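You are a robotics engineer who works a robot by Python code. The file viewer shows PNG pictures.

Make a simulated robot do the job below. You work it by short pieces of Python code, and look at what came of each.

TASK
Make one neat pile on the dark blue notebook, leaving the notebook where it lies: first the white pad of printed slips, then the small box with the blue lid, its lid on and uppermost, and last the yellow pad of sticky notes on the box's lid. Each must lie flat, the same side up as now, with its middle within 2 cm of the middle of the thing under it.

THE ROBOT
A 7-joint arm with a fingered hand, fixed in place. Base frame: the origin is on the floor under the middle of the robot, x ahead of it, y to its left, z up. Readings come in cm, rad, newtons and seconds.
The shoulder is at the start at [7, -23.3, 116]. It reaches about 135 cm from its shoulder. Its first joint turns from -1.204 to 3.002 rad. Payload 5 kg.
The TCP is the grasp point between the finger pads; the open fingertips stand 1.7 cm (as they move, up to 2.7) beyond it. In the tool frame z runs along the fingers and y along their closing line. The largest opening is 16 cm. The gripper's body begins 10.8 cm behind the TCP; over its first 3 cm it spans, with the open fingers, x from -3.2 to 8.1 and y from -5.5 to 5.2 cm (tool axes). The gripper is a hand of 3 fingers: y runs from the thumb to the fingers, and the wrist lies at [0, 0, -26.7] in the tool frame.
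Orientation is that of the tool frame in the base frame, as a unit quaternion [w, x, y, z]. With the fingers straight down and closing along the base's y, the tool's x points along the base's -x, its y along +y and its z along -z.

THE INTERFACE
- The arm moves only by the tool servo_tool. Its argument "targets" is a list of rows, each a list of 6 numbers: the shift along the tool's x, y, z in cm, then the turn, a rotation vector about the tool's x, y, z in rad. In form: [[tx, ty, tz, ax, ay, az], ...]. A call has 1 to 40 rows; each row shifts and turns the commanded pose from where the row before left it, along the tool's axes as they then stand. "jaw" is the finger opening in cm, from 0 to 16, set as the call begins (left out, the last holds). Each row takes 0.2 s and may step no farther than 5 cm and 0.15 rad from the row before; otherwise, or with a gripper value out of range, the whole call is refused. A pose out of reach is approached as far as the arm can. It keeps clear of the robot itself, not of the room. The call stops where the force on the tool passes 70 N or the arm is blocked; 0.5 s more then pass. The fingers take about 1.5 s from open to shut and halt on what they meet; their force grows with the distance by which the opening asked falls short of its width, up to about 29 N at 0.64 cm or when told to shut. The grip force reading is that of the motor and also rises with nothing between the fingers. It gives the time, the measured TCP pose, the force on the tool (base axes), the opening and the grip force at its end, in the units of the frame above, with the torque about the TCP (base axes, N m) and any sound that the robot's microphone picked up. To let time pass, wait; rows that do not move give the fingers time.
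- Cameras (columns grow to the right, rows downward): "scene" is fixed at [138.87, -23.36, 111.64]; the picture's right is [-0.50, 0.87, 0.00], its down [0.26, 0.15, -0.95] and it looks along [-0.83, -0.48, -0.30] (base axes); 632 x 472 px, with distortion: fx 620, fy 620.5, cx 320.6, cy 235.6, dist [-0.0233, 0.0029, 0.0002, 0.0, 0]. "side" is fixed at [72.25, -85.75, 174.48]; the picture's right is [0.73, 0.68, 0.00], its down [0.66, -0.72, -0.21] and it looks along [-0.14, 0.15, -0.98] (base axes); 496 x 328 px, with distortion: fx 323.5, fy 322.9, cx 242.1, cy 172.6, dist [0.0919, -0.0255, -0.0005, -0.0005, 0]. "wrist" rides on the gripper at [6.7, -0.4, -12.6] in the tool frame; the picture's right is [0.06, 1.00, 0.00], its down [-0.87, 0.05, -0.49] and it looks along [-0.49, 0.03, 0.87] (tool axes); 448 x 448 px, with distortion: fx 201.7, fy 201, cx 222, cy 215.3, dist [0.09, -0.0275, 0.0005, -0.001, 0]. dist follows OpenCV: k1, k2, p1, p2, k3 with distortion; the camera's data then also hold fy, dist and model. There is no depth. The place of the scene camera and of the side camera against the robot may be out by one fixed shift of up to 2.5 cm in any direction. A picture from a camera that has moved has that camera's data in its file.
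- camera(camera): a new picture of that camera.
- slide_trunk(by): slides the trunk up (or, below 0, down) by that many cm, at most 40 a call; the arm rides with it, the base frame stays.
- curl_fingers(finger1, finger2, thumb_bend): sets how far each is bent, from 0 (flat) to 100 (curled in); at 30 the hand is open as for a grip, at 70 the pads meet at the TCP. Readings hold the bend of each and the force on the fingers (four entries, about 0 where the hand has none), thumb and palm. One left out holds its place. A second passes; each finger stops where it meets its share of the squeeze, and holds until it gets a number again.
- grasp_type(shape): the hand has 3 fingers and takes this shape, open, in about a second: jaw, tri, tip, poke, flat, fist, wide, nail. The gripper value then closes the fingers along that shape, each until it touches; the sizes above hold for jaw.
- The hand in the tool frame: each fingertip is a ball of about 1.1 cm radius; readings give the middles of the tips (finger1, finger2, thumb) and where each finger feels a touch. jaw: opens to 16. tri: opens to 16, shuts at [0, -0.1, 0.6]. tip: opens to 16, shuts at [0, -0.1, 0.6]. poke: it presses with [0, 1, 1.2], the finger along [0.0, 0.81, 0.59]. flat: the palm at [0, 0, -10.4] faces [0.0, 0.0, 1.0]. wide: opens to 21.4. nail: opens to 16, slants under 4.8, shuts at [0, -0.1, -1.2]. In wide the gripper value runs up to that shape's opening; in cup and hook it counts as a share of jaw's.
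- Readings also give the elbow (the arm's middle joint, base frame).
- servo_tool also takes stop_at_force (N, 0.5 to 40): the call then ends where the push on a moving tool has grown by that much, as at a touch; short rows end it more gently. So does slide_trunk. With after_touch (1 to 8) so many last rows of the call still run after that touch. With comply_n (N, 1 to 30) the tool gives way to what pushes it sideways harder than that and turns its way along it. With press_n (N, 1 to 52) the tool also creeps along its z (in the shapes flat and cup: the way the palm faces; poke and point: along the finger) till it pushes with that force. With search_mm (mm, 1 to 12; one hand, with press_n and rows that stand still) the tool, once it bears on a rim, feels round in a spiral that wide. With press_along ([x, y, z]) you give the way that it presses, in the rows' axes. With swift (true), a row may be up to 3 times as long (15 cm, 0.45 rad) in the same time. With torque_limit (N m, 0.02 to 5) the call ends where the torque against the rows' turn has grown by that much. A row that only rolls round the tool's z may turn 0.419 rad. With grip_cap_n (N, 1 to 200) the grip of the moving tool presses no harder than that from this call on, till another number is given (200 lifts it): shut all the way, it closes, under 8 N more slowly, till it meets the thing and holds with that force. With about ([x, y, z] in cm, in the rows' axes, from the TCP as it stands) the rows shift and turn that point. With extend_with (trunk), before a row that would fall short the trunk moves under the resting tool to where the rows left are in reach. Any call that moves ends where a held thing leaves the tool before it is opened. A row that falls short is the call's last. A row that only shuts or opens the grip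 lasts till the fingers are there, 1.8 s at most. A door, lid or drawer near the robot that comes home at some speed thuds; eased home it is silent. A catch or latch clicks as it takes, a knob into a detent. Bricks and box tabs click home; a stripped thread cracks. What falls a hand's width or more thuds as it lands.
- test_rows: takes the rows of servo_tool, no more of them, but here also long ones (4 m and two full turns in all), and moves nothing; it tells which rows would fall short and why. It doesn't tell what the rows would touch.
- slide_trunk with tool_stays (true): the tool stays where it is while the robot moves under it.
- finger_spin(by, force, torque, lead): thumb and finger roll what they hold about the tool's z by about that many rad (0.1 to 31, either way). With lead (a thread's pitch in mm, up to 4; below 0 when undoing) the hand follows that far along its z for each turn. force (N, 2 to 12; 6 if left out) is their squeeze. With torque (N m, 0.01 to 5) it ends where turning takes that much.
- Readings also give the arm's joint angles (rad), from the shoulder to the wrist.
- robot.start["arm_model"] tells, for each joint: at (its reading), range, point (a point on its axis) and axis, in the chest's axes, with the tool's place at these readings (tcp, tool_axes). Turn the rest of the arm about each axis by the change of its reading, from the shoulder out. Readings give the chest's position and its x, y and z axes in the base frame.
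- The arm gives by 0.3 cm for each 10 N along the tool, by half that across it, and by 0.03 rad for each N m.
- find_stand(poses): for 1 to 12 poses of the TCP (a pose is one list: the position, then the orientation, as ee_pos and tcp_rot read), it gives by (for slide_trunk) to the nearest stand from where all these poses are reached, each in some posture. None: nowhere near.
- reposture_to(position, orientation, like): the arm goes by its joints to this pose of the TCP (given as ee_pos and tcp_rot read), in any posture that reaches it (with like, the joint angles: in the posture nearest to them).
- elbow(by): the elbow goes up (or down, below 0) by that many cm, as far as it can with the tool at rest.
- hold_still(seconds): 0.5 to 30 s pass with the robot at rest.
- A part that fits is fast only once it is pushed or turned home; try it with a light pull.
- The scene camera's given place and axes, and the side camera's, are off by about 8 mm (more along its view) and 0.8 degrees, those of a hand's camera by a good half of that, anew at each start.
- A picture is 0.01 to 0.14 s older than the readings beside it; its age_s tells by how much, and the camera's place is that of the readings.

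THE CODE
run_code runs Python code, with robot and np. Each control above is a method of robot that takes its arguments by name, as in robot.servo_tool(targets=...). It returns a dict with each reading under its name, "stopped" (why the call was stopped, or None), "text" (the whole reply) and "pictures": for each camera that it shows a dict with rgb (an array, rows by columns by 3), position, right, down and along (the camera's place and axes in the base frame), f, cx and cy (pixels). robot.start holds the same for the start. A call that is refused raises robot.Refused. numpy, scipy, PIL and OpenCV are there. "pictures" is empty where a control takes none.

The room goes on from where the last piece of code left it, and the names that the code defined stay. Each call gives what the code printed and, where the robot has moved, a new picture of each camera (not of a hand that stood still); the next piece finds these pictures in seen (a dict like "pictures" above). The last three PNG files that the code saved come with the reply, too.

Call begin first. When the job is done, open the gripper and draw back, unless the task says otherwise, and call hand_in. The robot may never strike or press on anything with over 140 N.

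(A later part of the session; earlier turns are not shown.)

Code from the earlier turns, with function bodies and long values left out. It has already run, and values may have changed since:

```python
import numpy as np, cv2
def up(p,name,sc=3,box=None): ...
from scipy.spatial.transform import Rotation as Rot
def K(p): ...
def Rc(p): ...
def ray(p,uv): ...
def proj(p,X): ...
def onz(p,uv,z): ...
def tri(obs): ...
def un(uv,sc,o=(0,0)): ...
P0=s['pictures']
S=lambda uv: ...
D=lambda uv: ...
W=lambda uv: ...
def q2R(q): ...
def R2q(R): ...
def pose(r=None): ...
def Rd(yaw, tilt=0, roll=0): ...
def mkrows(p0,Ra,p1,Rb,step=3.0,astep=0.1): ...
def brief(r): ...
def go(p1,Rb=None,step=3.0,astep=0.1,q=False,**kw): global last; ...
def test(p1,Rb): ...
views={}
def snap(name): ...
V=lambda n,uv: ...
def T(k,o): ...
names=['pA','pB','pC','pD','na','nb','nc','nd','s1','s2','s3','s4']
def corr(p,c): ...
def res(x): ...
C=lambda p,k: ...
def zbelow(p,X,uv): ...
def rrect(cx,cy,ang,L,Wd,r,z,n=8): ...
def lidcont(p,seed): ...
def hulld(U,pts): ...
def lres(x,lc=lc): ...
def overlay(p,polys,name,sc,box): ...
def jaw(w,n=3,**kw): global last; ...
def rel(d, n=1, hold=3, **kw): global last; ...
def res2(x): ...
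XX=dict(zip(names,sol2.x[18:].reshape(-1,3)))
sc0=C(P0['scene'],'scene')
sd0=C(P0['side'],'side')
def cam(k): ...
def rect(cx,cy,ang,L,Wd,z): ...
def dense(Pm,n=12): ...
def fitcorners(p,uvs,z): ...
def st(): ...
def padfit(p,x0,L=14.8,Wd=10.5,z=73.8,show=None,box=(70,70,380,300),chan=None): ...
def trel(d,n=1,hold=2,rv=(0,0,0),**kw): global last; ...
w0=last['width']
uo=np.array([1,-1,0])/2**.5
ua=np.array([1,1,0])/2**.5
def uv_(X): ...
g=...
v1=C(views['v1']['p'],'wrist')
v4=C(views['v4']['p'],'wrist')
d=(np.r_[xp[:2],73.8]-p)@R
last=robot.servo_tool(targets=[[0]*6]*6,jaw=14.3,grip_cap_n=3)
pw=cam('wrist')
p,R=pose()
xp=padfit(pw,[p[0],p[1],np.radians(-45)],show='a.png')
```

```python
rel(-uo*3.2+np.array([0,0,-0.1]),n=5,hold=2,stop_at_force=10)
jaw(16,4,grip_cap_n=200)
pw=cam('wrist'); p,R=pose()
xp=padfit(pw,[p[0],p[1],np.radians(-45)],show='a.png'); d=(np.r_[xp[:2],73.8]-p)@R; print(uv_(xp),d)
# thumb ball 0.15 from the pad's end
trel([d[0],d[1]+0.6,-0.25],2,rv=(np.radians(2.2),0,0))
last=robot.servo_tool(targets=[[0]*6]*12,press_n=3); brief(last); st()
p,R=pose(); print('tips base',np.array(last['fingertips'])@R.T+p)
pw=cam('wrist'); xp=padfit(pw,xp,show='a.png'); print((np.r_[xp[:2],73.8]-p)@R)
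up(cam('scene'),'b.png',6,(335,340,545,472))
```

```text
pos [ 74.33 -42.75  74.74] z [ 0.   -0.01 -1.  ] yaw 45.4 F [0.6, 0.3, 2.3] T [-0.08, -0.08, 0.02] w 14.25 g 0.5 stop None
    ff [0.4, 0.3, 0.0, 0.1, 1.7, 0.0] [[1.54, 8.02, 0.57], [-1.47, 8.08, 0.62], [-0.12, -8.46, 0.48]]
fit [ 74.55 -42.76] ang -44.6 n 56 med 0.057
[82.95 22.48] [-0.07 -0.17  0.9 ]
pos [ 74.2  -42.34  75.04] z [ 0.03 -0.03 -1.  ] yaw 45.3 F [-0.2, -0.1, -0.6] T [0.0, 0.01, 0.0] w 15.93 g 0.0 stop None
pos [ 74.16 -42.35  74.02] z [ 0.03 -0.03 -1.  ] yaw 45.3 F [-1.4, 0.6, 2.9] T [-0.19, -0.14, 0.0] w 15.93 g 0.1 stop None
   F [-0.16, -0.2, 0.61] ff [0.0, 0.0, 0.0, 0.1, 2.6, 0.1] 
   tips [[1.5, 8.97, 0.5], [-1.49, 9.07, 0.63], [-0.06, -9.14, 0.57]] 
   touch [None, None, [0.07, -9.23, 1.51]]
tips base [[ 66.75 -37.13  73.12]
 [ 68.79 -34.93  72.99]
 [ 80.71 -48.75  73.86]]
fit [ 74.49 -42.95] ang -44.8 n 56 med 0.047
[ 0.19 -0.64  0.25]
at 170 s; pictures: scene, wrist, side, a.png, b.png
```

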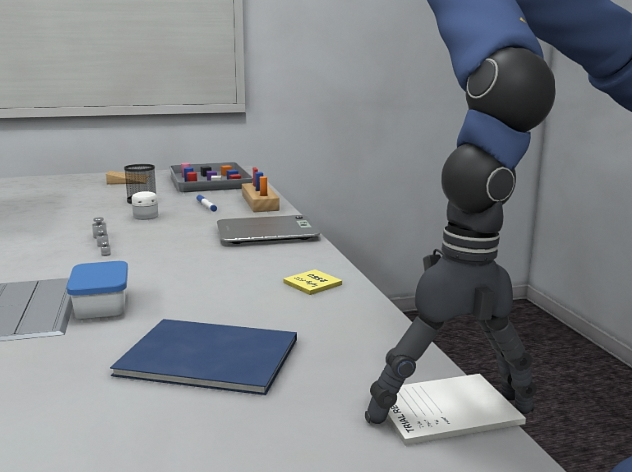

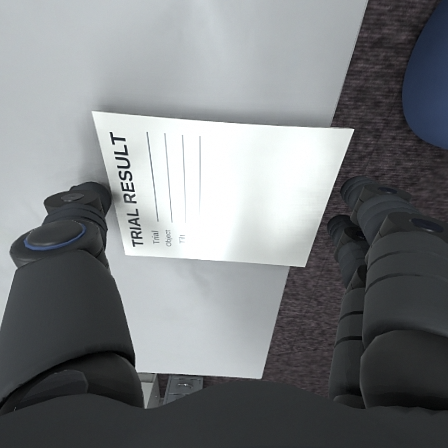

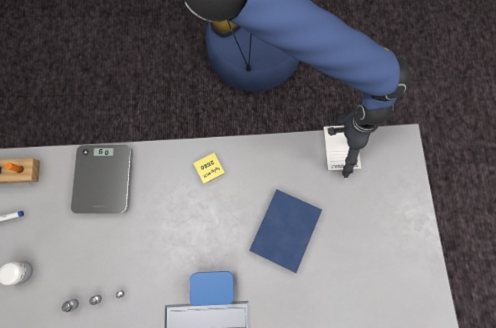

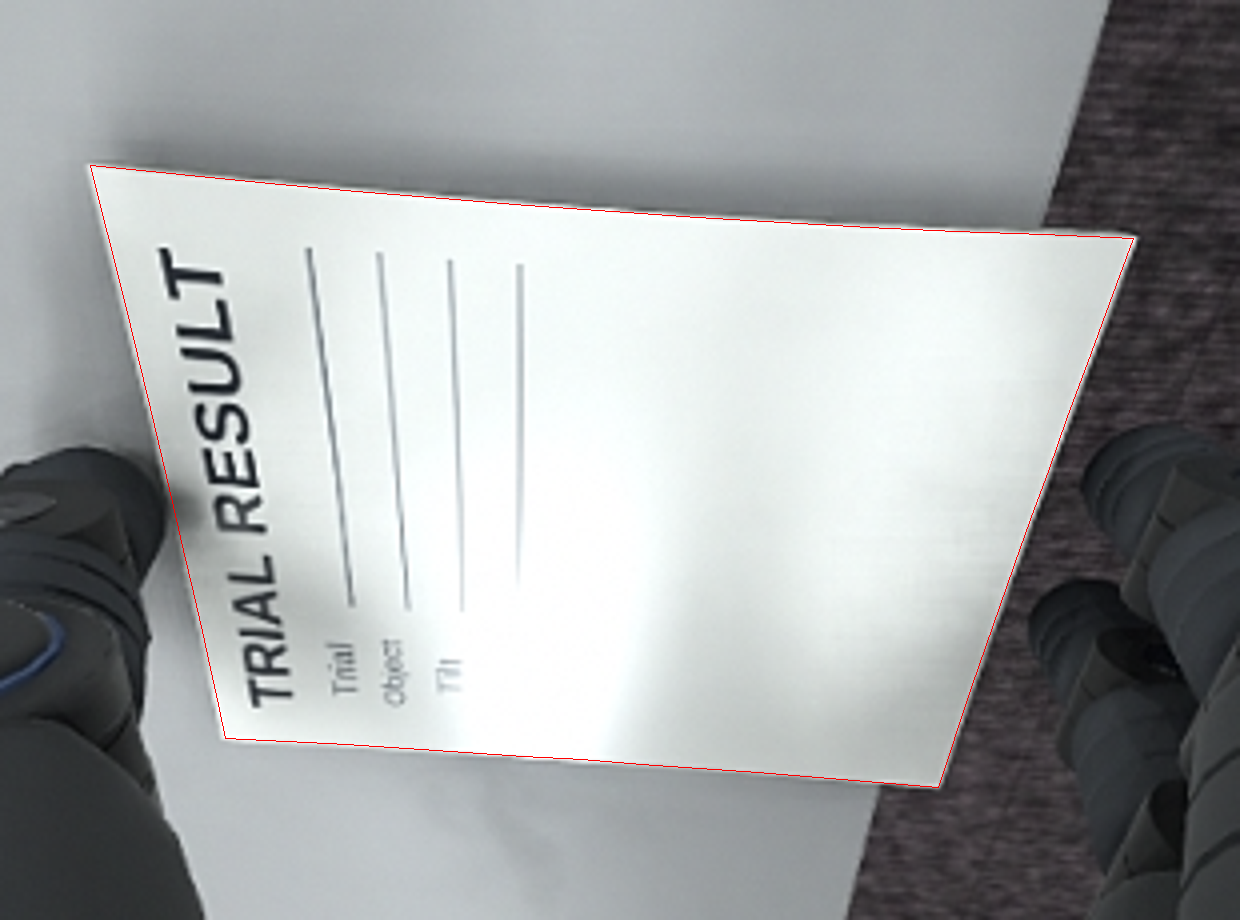

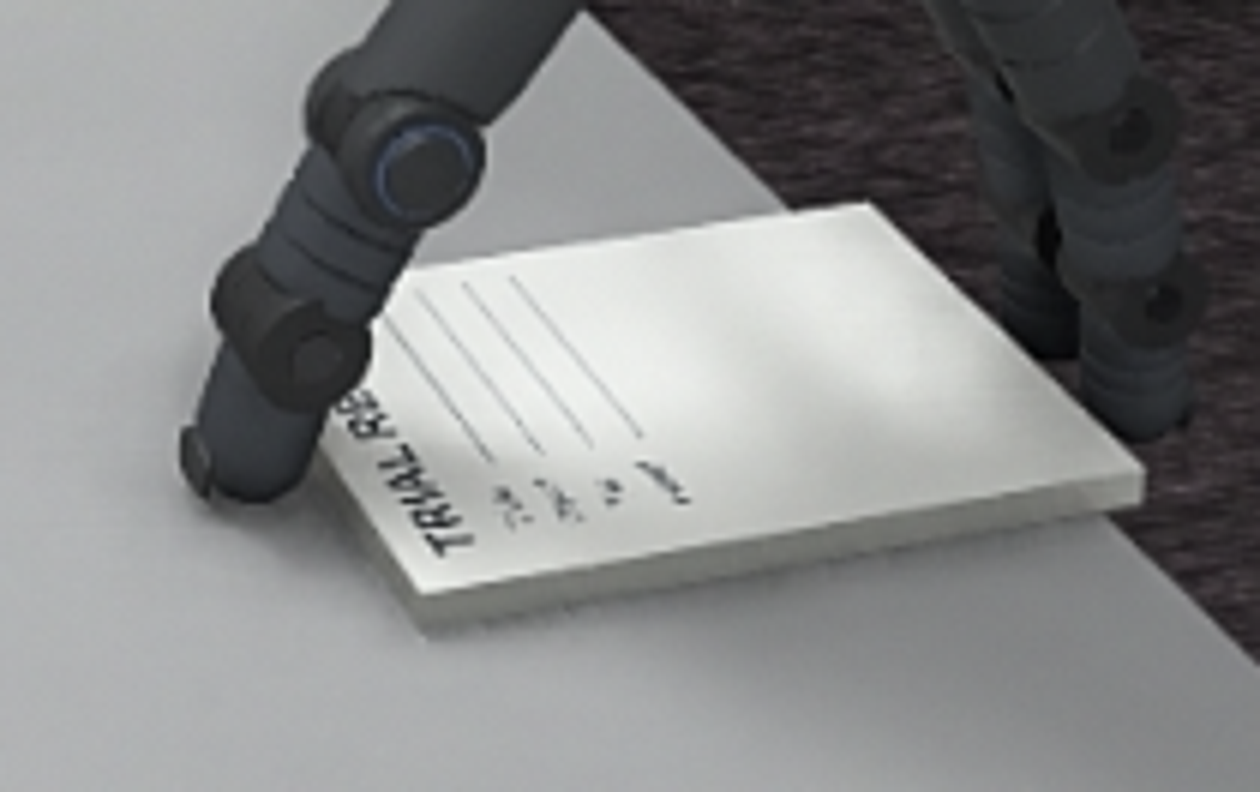

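```python
trel([0.15,0,-0.35],1)
trel([0,-0.55,0],1)
jaw(15.2,3)
last=robot.servo_tool(targets=[[0]*6]*10,press_n=4); brief(last); st()
last=robot.servo_tool(targets=[[0]*6]*6,jaw=13,grip_cap_n=5); brief(last); st()
last=robot.servo_tool(targets=[[0]*6]*6,jaw=13,grip_cap_n=16); brief(last); st()
w0=last['width']
for i in range(5):
    last=robot.servo_tool(targets=[[0,0,-0.3,0,0,0]]+[[0]*6]*2); brief(last); st()
    if last['stopped'] or last['width']<w0-0.4: break
up(cam('scene'),'b.png',6,(335,340,545,472))
```

```text
pos [ 73.94 -42.43  74.32] z [ 0.03 -0.02 -1.  ] yaw 45.3 F [0.6, 0.4, 0.2] T [0.01, 0.0, -0.03] w 15.92 g 0.1 stop None
pos [ 74.47 -42.83  74.26] z [ 0.03 -0.02 -1.  ] yaw 45.3 F [1.0, -0.4, 0.7] T [-0.02, -0.04, 0.0] w 15.93 g 0.1 stop None
pos [ 74.36 -42.73  74.11] z [ 0.04 -0.03 -1.  ] yaw 45.2 F [-0.8, -0.4, 1.5] T [-0.04, -0.09, 0.0] w 15.23 g 0.1 stop stopped in row 7: the held thing left the tool; the commanded pose is now the measured one
   F [-0.4, 0.12, 1.67] ff [0.1, 0.0, 0.1, 0.1, 0.9, 0.0] 
   tips [[1.47, 8.67, 0.65], [-1.5, 8.71, 0.6], [0.03, -8.93, 0.5]] 
   touch [None, None, [-0.03, -8.85, 1.51]]
pos [ 74.43 -42.8   74.24] z [ 0.04 -0.04 -1.  ] yaw 45.3 F [0.1, 1.3, 2.3] T [-0.18, -0.14, -0.06] w 14.7 g 4.6 stop None
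   F [-0.43, -0.04, 2.05] ff [1.5, 1.3, 0.0, 0.0, 4.0, 0.0] 
   tips [[1.48, 8.25, 0.71], [-1.52, 8.25, 0.67], [0.04, -8.51, 0.53]] 
   touch [[1.55, 7.25, 0.57], [-1.53, 7.37, 0.62], [0.01, -7.67, 1.02]]
pos [ 74.44 -42.81  74.23] z [ 0.04 -0.03 -1.  ] yaw 45.3 F [-0.3, 0.4, 2.6] T [-0.12, -0.15, 0.0] w 14.43 g 15.7 stop None
   F [0.2, -0.06, 2.35] ff [6.7, 6.7, 0.0, 0.0, 14.0, 0.0] 
   tips [[1.47, 8.23, 0.73], [-1.46, 8.22, 0.64], [-0.03, -8.28, 0.51]] 
   touch [[1.51, 7.44, 0.81], [-1.45, 7.46, 0.69], [-0.05, -7.47, 0.8]]
pos [ 74.35 -42.79  74.35] z [ 0.03 -0.03 -1.  ] yaw 45.4 F [-0.1, -0.2, -0.5] T [-0.02, 0.02, 0.01] w 14.43 g 16.3 stop None
   F [-0.31, 0.01, -0.72] ff [6.7, 6.6, 0.1, 0.0, 12.5, 0.1] 
   tips [[1.47, 8.23, 0.73], [-1.46, 8.22, 0.64], [-0.03, -8.28, 0.51]] 
   touch [[1.56, 7.4, 0.8], [-1.51, 7.41, 0.67], [0.13, -7.56, 0.89]]
pos [ 74.29 -42.81  74.58] z [ 0.03 -0.03 -1.  ] yaw 45.4 F [0.1, -0.1, -0.8] T [0.01, -0.02, 0.0] w 14.42 g 15.3 stop None
   F [0.01, -0.04, -1.18] ff [6.6, 6.6, 0.0, 0.0, 12.5, 0.0] 
   tips [[1.47, 8.23, 0.73], [-1.46, 8.22, 0.64], [-0.03, -8.28, 0.51]] 
   touch [[1.51, 7.35, 0.79], [-1.55, 7.41, 0.72], [-0.01, -7.48, 0.87]]
pos [ 74.43 -42.78  74.94] z [ 0.03 -0.03 -1.  ] yaw 45.4 F [0.6, -0.1, -1.1] T [0.01, 0.03, 0.03] w 14.42 g 16.0 stop None
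   F [-0.39, -0.15, -0.71] ff [6.7, 6.8, 0.0, 0.1, 12.4, 0.0] 
   tips [[1.47, 8.23, 0.73], [-1.46, 8.22, 0.64], [-0.03, -8.28, 0.51]] 
   touch [[1.47, 7.35, 0.77], [-1.46, 7.38, 0.73], [-0.03, -7.57, 0.97]]
pos [ 74.41 -42.67  75.2 ] z [ 0.03 -0.03 -1.  ] yaw 45.4 F [0.7, -0.5, -0.7] T [-0.04, 0.01, 0.03] w 14.42 g 16.2 stop None
   F [0.67, -0.16, -1.13] ff [6.7, 6.8, 0.0, 0.1, 12.4, 0.0] 
   tips [[1.47, 8.23, 0.73], [-1.46, 8.22, 0.64], [-0.03, -8.28, 0.51]] 
   touch [[1.46, 7.38, 0.8], [-1.54, 7.37, 0.67], [0.1, -7.53, 0.93]]
pos [ 74.34 -42.66  75.56] z [ 0.03 -0.03 -1.  ] yaw 45.4 F [0.4, 1.7, -0.3] T [0.01, -0.01, 0.01] w 14.42 g 15.9 stop None
   F [-0.06, -0.06, -0.87] ff [6.6, 6.7, 0.0, 0.0, 12.3, 0.0] 
   tips [[1.47, 8.23, 0.73], [-1.46, 8.22, 0.64], [-0.03, -8.28, 0.51]] 
   touch [[1.51, 7.46, 0.79], [-1.52, 7.35, 0.73], [-0.03, -7.51, 0.93]]
at 181 s; pictures: scene, wrist, side, b.png
```

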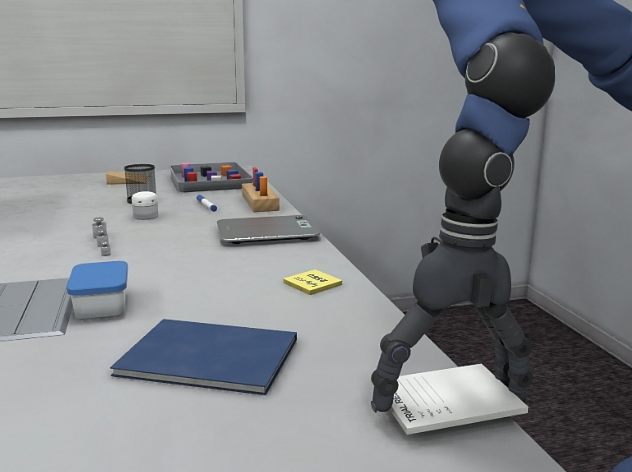

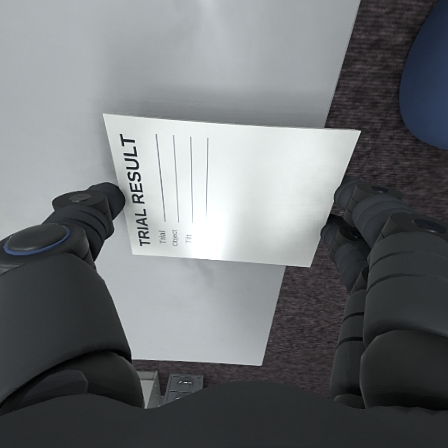

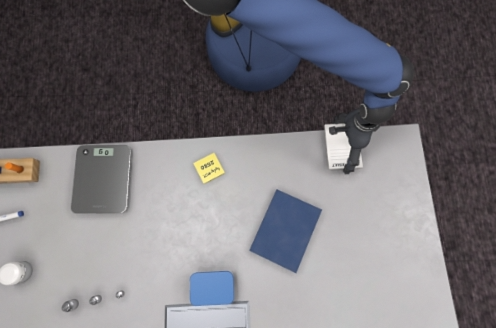

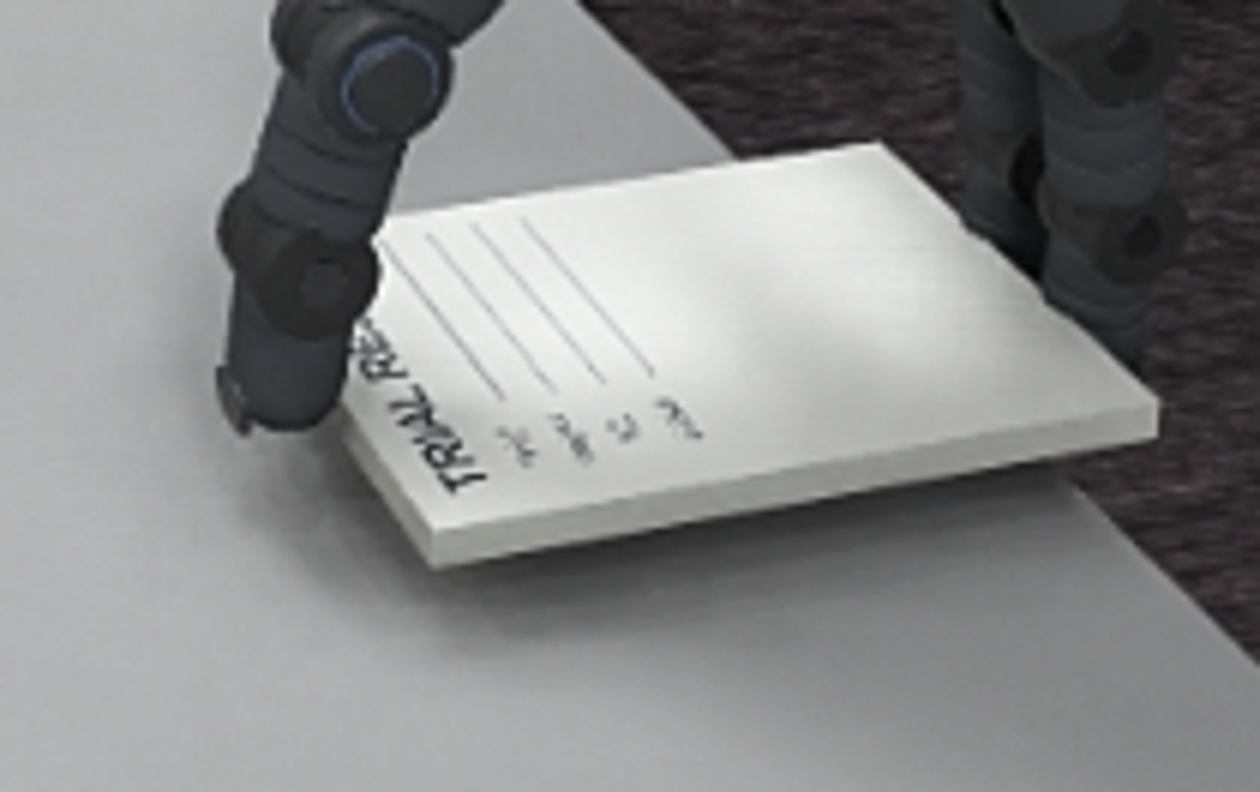

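```python
p,R=pose()
Rp=Rot.from_euler('z',-27.5,degrees=True).as_matrix()@R
go(p+uo*8+[0,0,1.7],R,step=1.0); st()
if not last['stopped']:
    go([78.54,-75.32,77.3],Rp,step=1.2,astep=0.04); 
    last=robot.servo_tool(targets=[[0]*6]*2); brief(last); st()
pw=cam('wrist'); p,R=pose()
nbP=np.array([XX[n] for n in names[4:8]])
xp=padfit(pw,[p[0],p[1],np.radians(-72.3)],z=p[2]-0.6)
overlay(pw,[dense(nbP),dense(rect(*xp,14.8,10.5,p[2]-0.6))],'a.png',3,(20,40,430,330))
up(cam('scene'),'b.png',5,(90,280,320,410))
```

```text
pos [ 80.04 -48.38  77.25] z [ 0.03 -0.03 -1.  ] yaw 45.4 F [0.9, 0.2, 0.0] T [0.02, 0.01, 0.01] w 12.14 g 16.0 stop stopped in row 9: the held thing left the tool; the commanded pose is now the measured one
   F None ff [0.1, 0.1, 0.0, 0.0, 0.0, 0.1] 
   tips [[1.48, 6.92, 0.8], [-1.52, 7.05, 0.81], [-0.03, -6.94, 0.66]] 
   touch None
fit [ 79.88 -48.21] ang -70.9 n 5 med 0.02
at 185 s; pictures: scene, wrist, side, a.png, b.png
```

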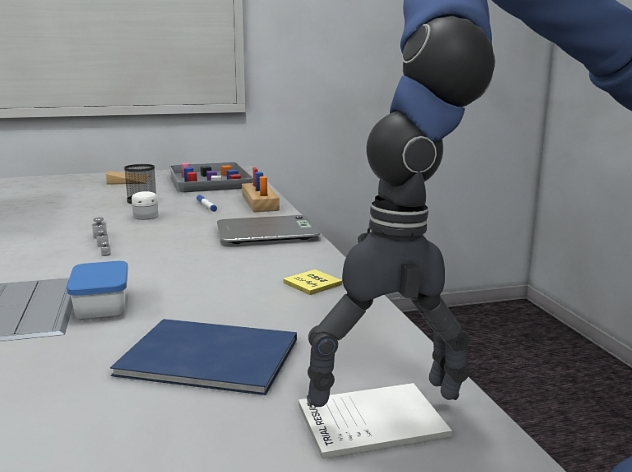

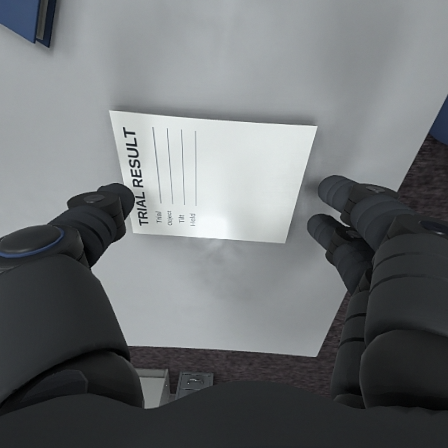

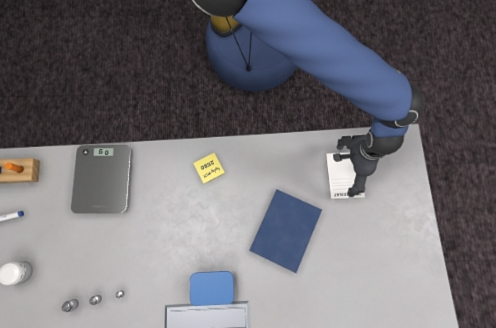

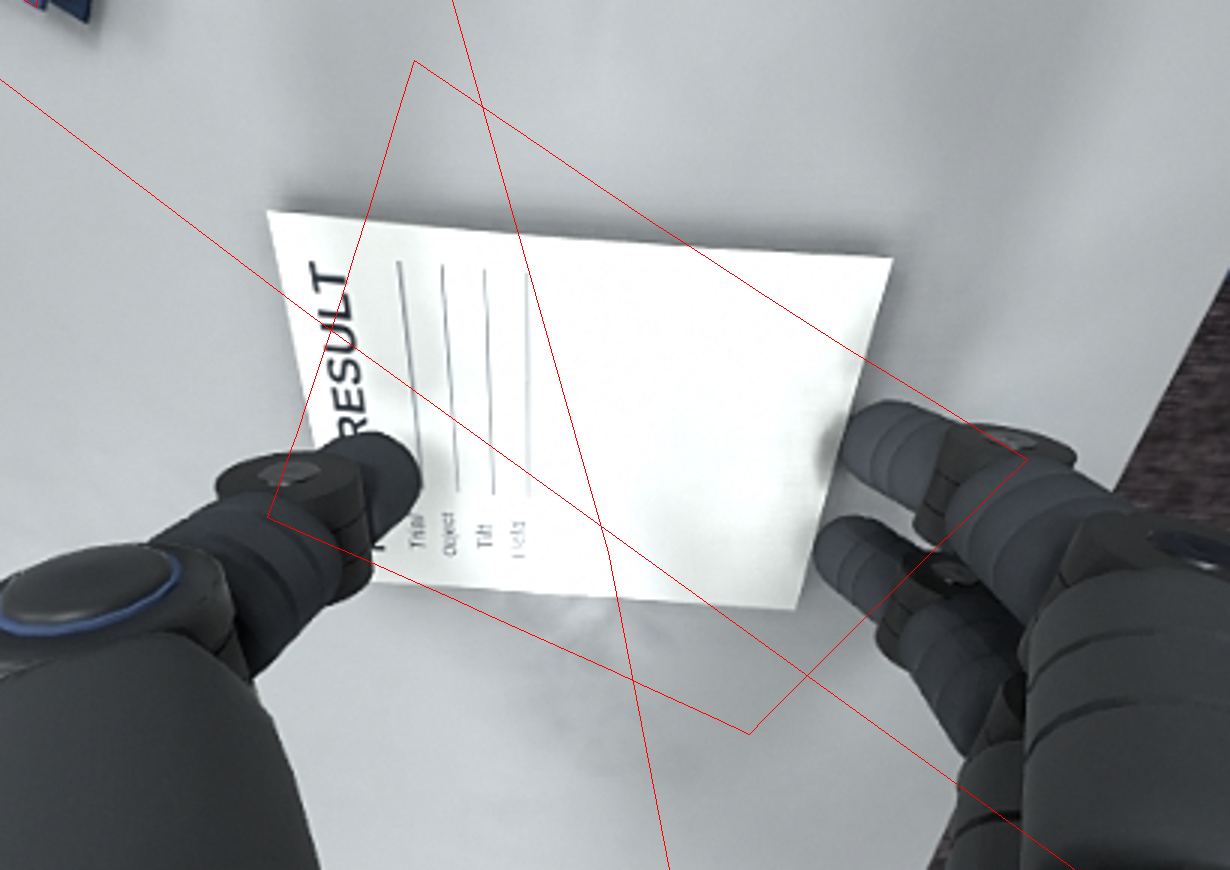

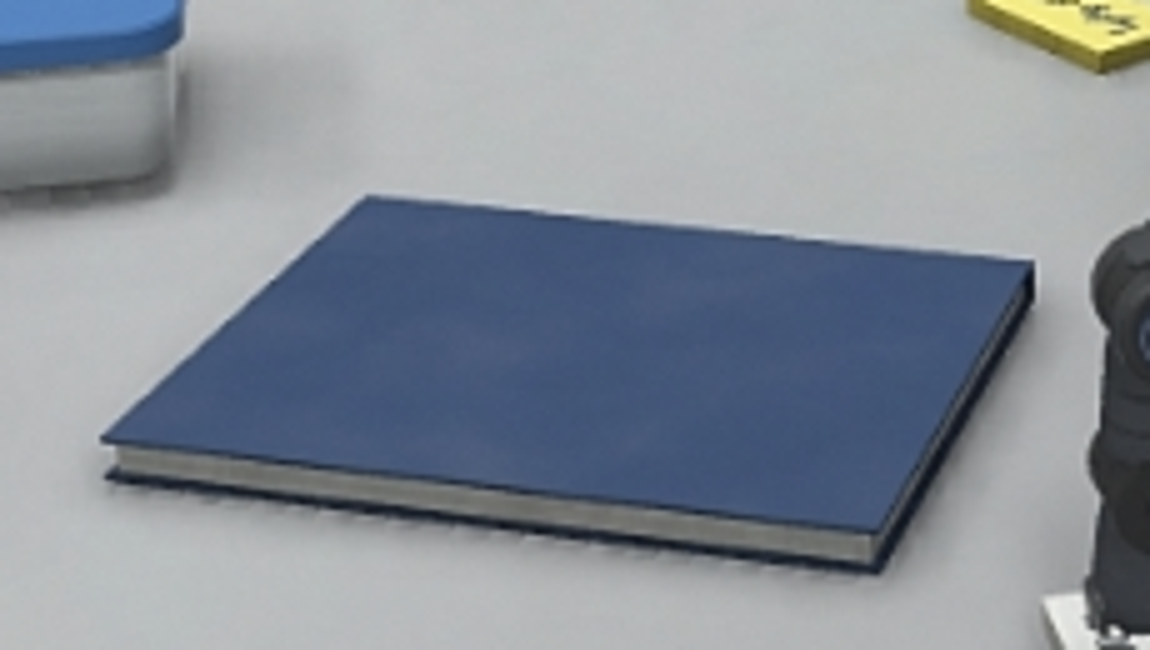

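```python
jaw(16,4,grip_cap_n=200)
p,R=pose()
go([80.2,-46,79.5],Rd(45.3),step=1.5)
last=robot.hold_still(seconds=0.5)
pw=cam('wrist')
xp=padfit(pw,[80.3,-48.6,np.radians(-45)],show='a.png'); print(uv_(xp))
print('corner side',onz(sd0,un((1441,20),5,(130,120)),72.95))
go([82,-33,84],Rd(90),step=2.5)
last=robot.hold_still(seconds=0.5); print(last['text'])
pwc=cam('wrist'); up(pwc,'b.png',3)
```

```text
pos [ 80.28 -46.02  79.61] z [ 0.  0. -1.] yaw 45.3 F [0.2, 0.6, -1.1] T [0.03, 0.0, 0.0] w 16.01 g 0.1 stop None
fit [ 80.29 -48.68] ang -45.0 n 37 med 0.023
[91.2  22.35]
corner side [ 87.5  -20.04  72.95]
pos [ 81.87 -33.34  83.82] z [-0.01 -0.   -1.  ] yaw 89.7 F [-0.6, 0.3, 0.0] T [0.02, 0.01, 0.01] w 16.01 g 0.1 stop None
time: 190.5
ee_pos: [81.88, -33.3, 83.83]
tcp_rot: [-0.004, -0.705, 0.709, 0.002]
force: [0.1, -0.4, 0.5]
mean force: [0.16, -0.12, -0.05]
torque: [0.01, 0.03, 0.01]
width: 16.01
gripper_force: 0.1
shape: jaw
bend: [30.0, 30.0, 29.0]
finger forces: [0.0, 0.0, 0.0, 0.0, 0.0, 0.0]
fingertips: [[1.54, 9.1, 0.61], [-1.53, 8.94, 0.63], [-0.03, -9.19, 0.49]]
joint angles: [-0.873, 2.543, 0.702, 1.674, -1.094, 0.513, -0.618]
elbow: [45.56, -53.07, 134.72]
trunk travel left (down, up): [-45.0, 49.0]
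chest position: [0.62, -0.33, 106.11]
chest axes: [[1.0, 0.0001, -0.0046], [-0.0001, 1.0, 0.0041], [0.0046, -0.0041, 1.0]]
at 191 s; pictures: scene, wrist, side, a.png, b.png
```

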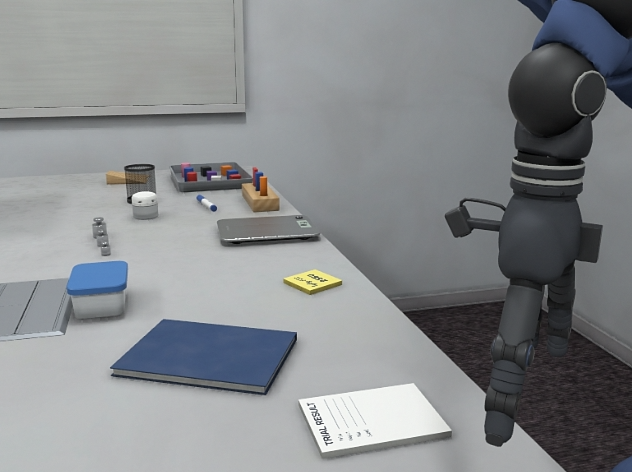

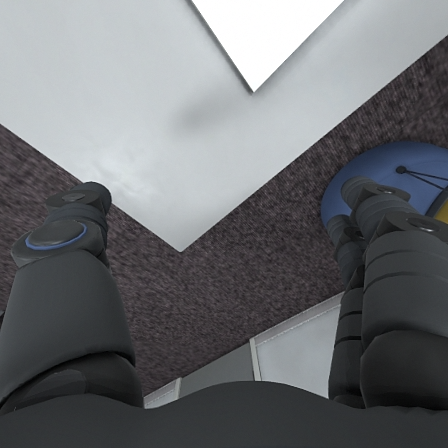

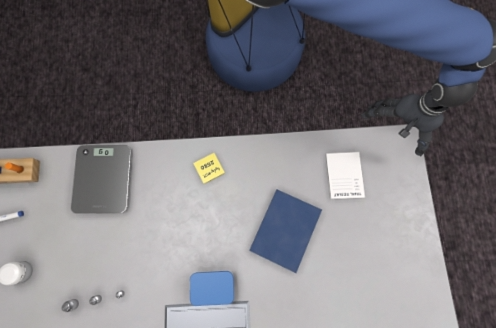

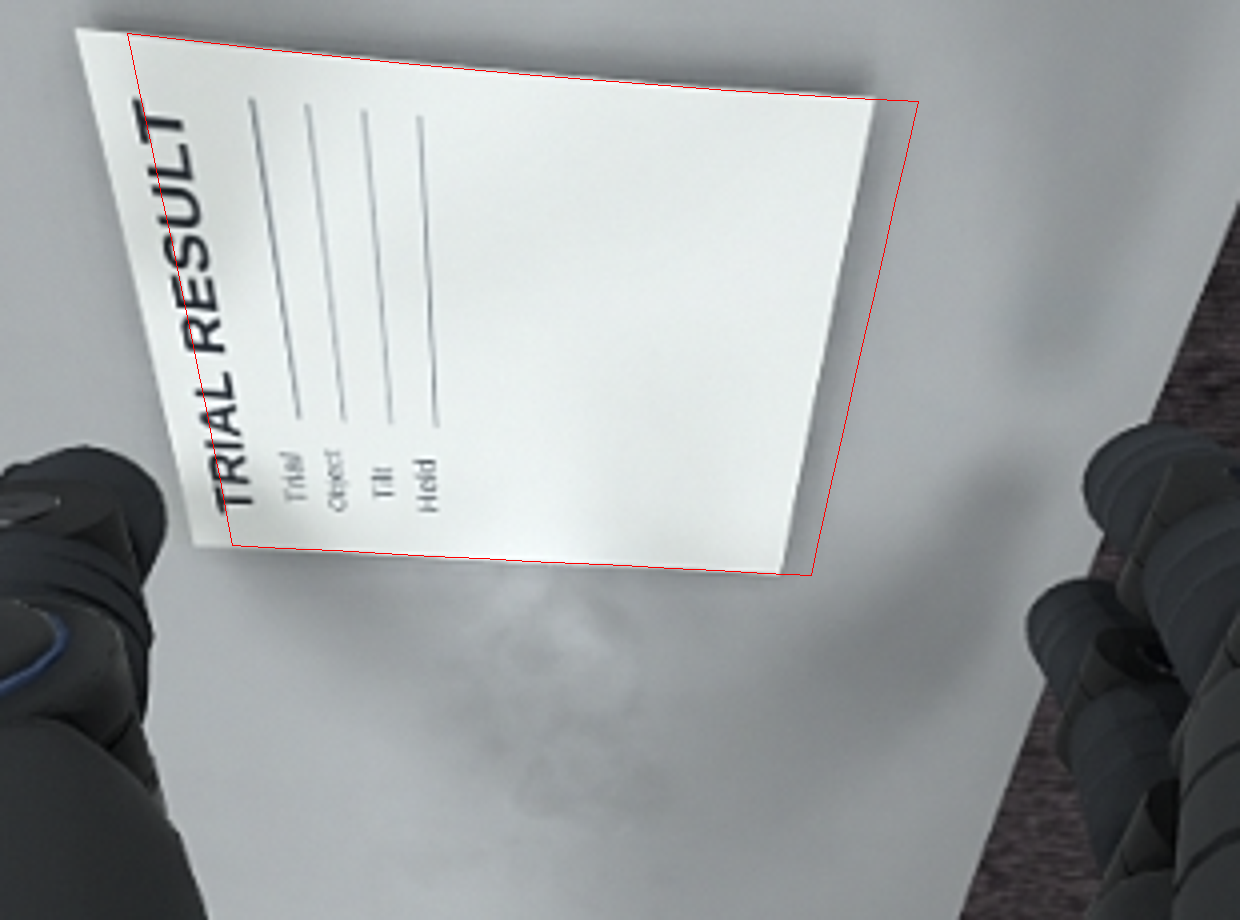

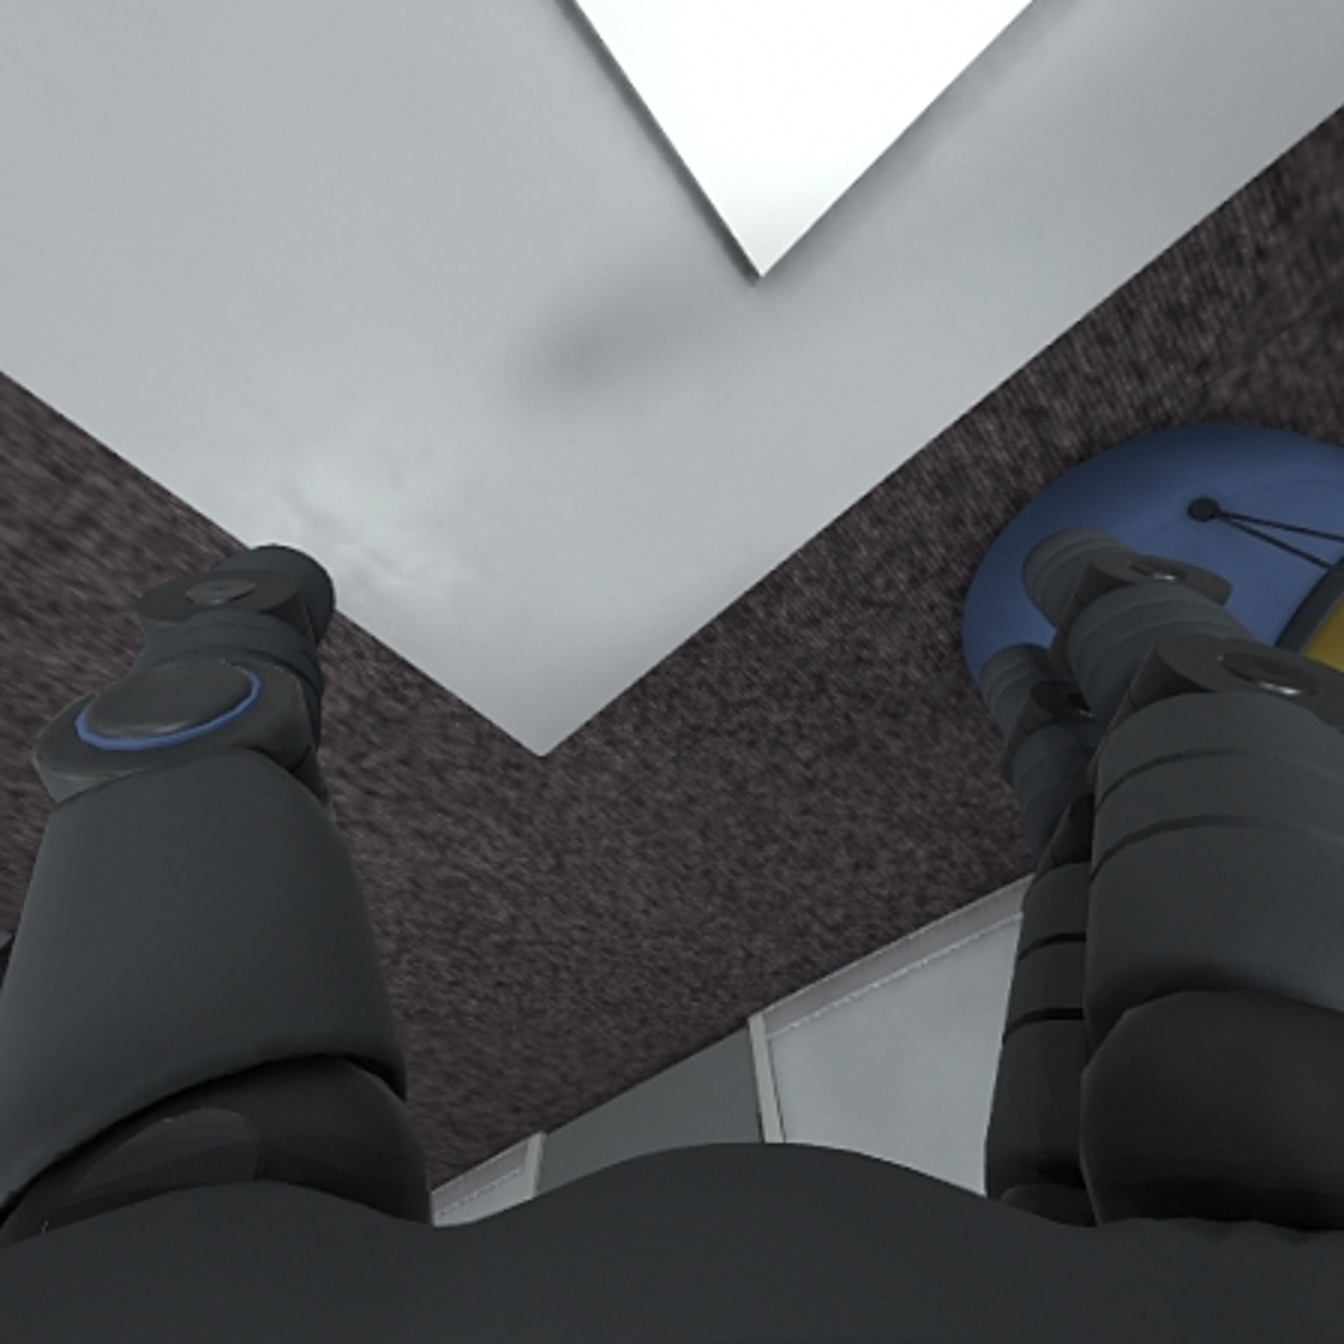

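```python
cor=onz(pwc,un((541,758),3),72.95); e1=onz(pwc,un((0,372),3),72.95); e2=onz(pwc,un((1343,104),3),72.95)
print(cor,[np.degrees(np.arctan2(*(e-cor)[1::-1])) for e in (e1,e2)])
Q=fitcorners(pw,[un(u,4,(70,70)) for u in [(76,28),(875,97),(779,574),(194,546)]],73.8)
xp=padfit(pw,[*Q.mean(0)[:2],np.radians(-45)])
go([xp[0],xp[1],79],Rd(45),step=2.5)
go([xp[0],xp[1],76.3],Rd(45),step=1)
last=robot.hold_still(seconds=0.5)
pw=cam('wrist'); xp=padfit(pw,xp,show='a.png'); p,R=pose(); d=(np.r_[xp[:2],73.8]-p)@R; print(d)
```

```text
[ 87.44 -20.02  72.95] [np.float64(-43.89894106207933), np.float64(-133.93643071657013)]
centre [ 80.92 -49.29  73.8 ] edges [(14.84, 135.1), (10.55, 45.0), (14.88, -44.8), (10.58, -135.2)]
fit [ 80.91 -49.3 ] ang -44.9 n 56 med 0.034
pos [ 81.04 -49.25  79.04] z [ 0.  0. -1.] yaw 45.3 F [-0.5, -0.5, -0.6] T [0.0, 0.04, -0.01] w 16.01 g 0.2 stop None
pos [ 80.91 -49.17  76.29] z [ 0.   -0.01 -1.  ] yaw 45.2 F [0.4, -0.4, 0.1] T [0.0, 0.01, -0.02] w 16.01 g 0.1 stop None
fit [ 81.07 -49.29] ang -44.7 n 56 med 0.043
[-0.01 -0.21  2.49]
at 194 s; pictures: scene, wrist, side, a.png
```

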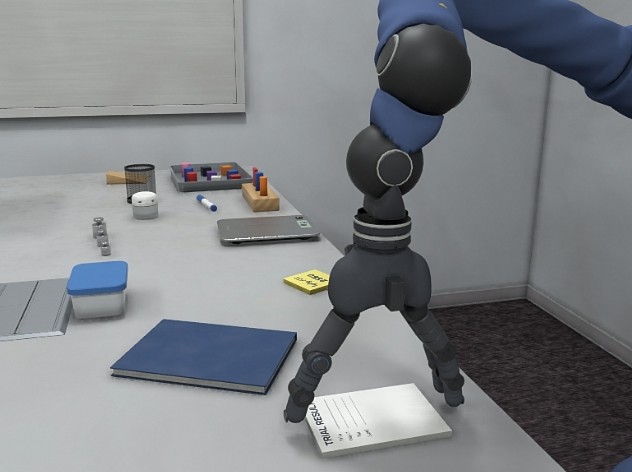

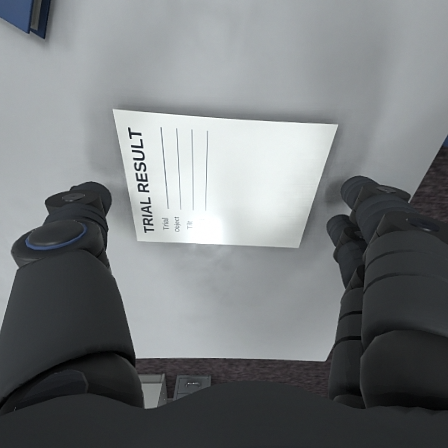

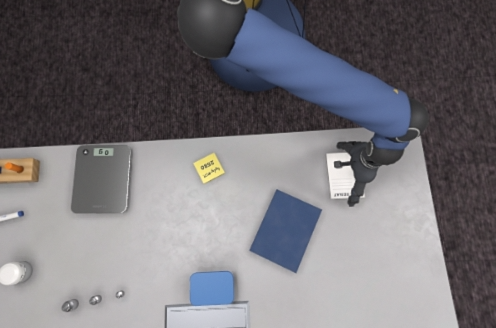

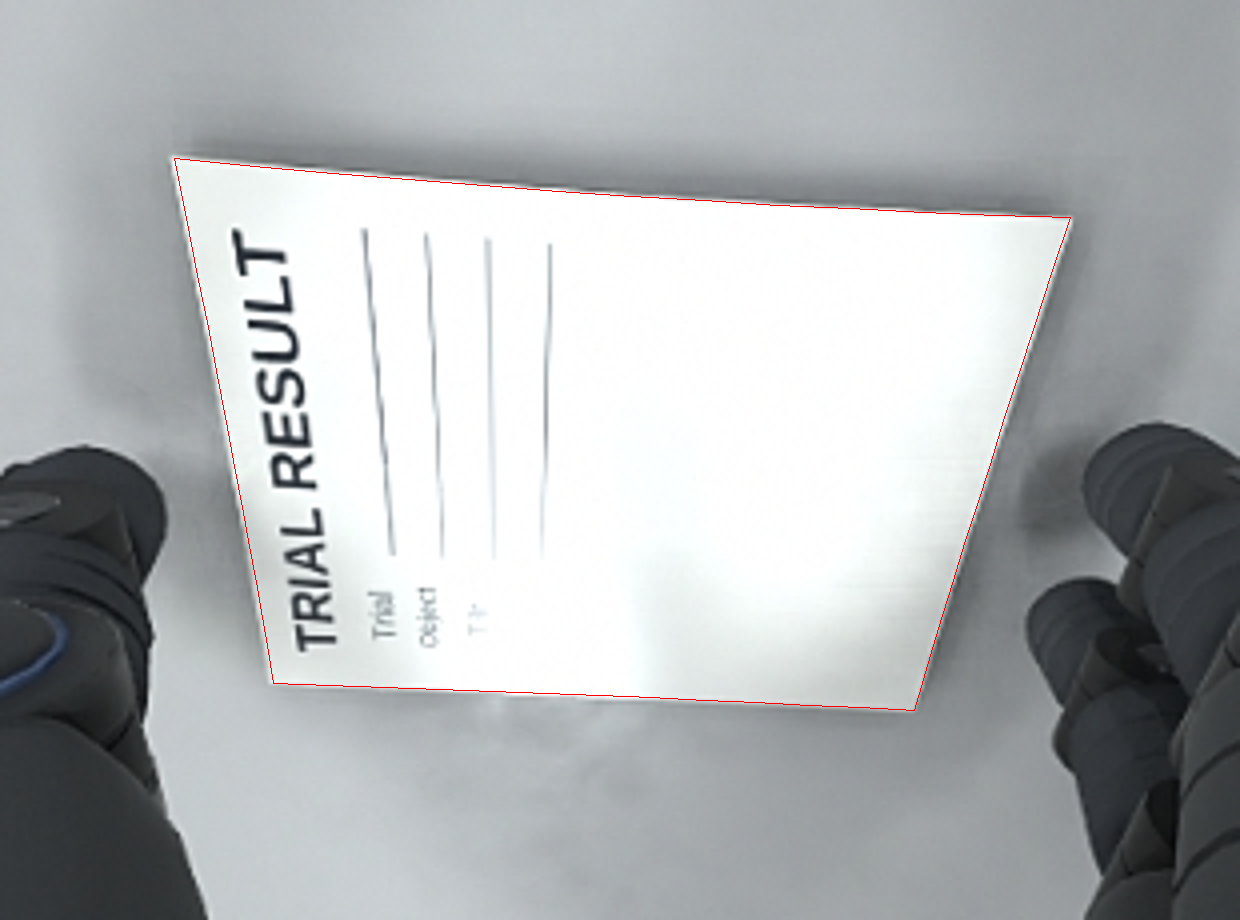

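```python
trel([0,-0.1,76.29-74.75],3,stop_at_force=4)
last=robot.servo_tool(targets=[[0]*6]*6,jaw=13.7,grip_cap_n=5); brief(last); st()
def drag(tgt,yaw,z,step=0.6):
    global last
    p,R=pose(); t=np.array([tgt[0],tgt[1],p[2]+np.clip(z-p[2],-.15,.15)])
    Rn=Rot.from_euler('z',yaw-(np.degrees(np.arctan2(R[1,1],R[0,1]))-90),degrees=True).as_matrix()@R
    rows=mkrows(p,R,t,Rn,step,0.05)
    last=robot.servo_tool(targets=rows+[[0]*6],stop_at_force=10); brief(last); st()
def padrel(L=14.8,Wd=10.5,z=73.8,**kw):
    global xp,pw
    pw=cam('wrist'); p,R=pose(); a=np.arctan2(-R[1,1],-R[0,1])
    xp=padfit(pw,[p[0],p[1],a],L,Wd,z,**kw); d=(np.r_[xp[:2],z]-p)@R; print('   rel',d,'dang %.1f'%np.degrees(xp[2]-a)); return d
p0,_=pose(); tg=np.array([87.4,-25.4])
for f,yw in [(0.15,60),(0.3,75),(0.45,90)]:
    drag(p0[:2]+f*(tg-p0[:2]),yw,74.75); d=padrel(show='a.png')
    if last['stopped'] or np.abs(d[:2]).max()>0.7: break
```

```text
pos [ 80.83 -49.22  74.66] z [ 0.   -0.01 -1.  ] yaw 45.2 F [-0.2, -0.1, -0.2] T [0.03, 0.02, -0.02] w 16.01 g 0.0 stop None
pos [ 80.88 -49.22  74.69] z [ 0.   -0.01 -1.  ] yaw 45.3 F [0.5, 0.0, 1.1] T [-0.07, -0.04, 0.01] w 14.67 g 5.4 stop None
   F [-0.26, 0.12, 0.25] ff [1.5, 1.5, 0.0, 0.0, 3.0, 0.1] 
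   tips [[1.55, 8.31, 0.74], [-1.56, 8.47, 0.67], [-0.02, -8.12, 0.62]] 
   touch [[1.55, 7.48, 0.89], [-1.41, 7.61, 1.0], [-0.04, -7.25, 1.05]]
pos [ 81.84 -45.67  74.98] z [ 0. -0. -1.] yaw 59.5 F [-0.1, -0.6, 1.6] T [-0.05, -0.02, -0.01] w 14.59 g 5.0 stop None
   F None ff [1.2, 0.8, 0.0, 0.0, 2.7, 0.0] 
   tips [[1.53, 8.17, 0.74], [-1.47, 8.26, 0.68], [-0.02, -8.12, 0.62]] 
   touch [[1.56, 7.46, 1.16], [-1.55, 7.44, 1.15], [0.01, -7.39, 1.2]]
fit [ 81.8  -45.76] ang -30.7 n 56 med 0.027
   rel [ 0.1  -0.01  1.18] dang -0.2
pos [ 82.85 -42.13  74.89] z [ 0.  0. -1.] yaw 75.2 F [0.1, -1.3, 4.4] T [-0.03, -0.05, -0.02] w 14.59 g 5.2 stop None
   F None ff [1.9, 1.1, 0.1, 0.0, 3.5, 0.1] 
   tips [[1.57, 8.33, 0.71], [-1.47, 8.26, 0.68], [-0.02, -8.12, 0.62]] 
   touch [[1.52, 7.36, 1.09], [-1.47, 7.47, 1.06], [0.04, -7.46, 1.15]]
fit [ 82.92 -42.32] ang -15.5 n 56 med 0.041
   rel [ 0.17 -0.11  1.09] dang -0.7
pos [ 83.88 -38.35  74.71] z [ 0. -0. -1.] yaw -269.8 F [0.3, -2.3, 5.1] T [0.04, -0.05, -0.03] w 14.6 g 5.1 stop None
   F None ff [2.1, 1.6, 0.0, 0.1, 3.7, 0.0] 
   tips [[1.57, 8.33, 0.71], [-1.47, 8.26, 0.68], [-0.02, -8.12, 0.62]] 
   touch [[1.56, 7.52, 0.96], [-1.52, 7.56, 1.15], [0.02, -7.48, 1.08]]
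fit [ 83.95 -38.7 ] ang -0.8 n 56 med 0.058
   rel [ 0.35 -0.07  0.91] dang -1.0
at 203 s; pictures: scene, wrist, side, a.png
```

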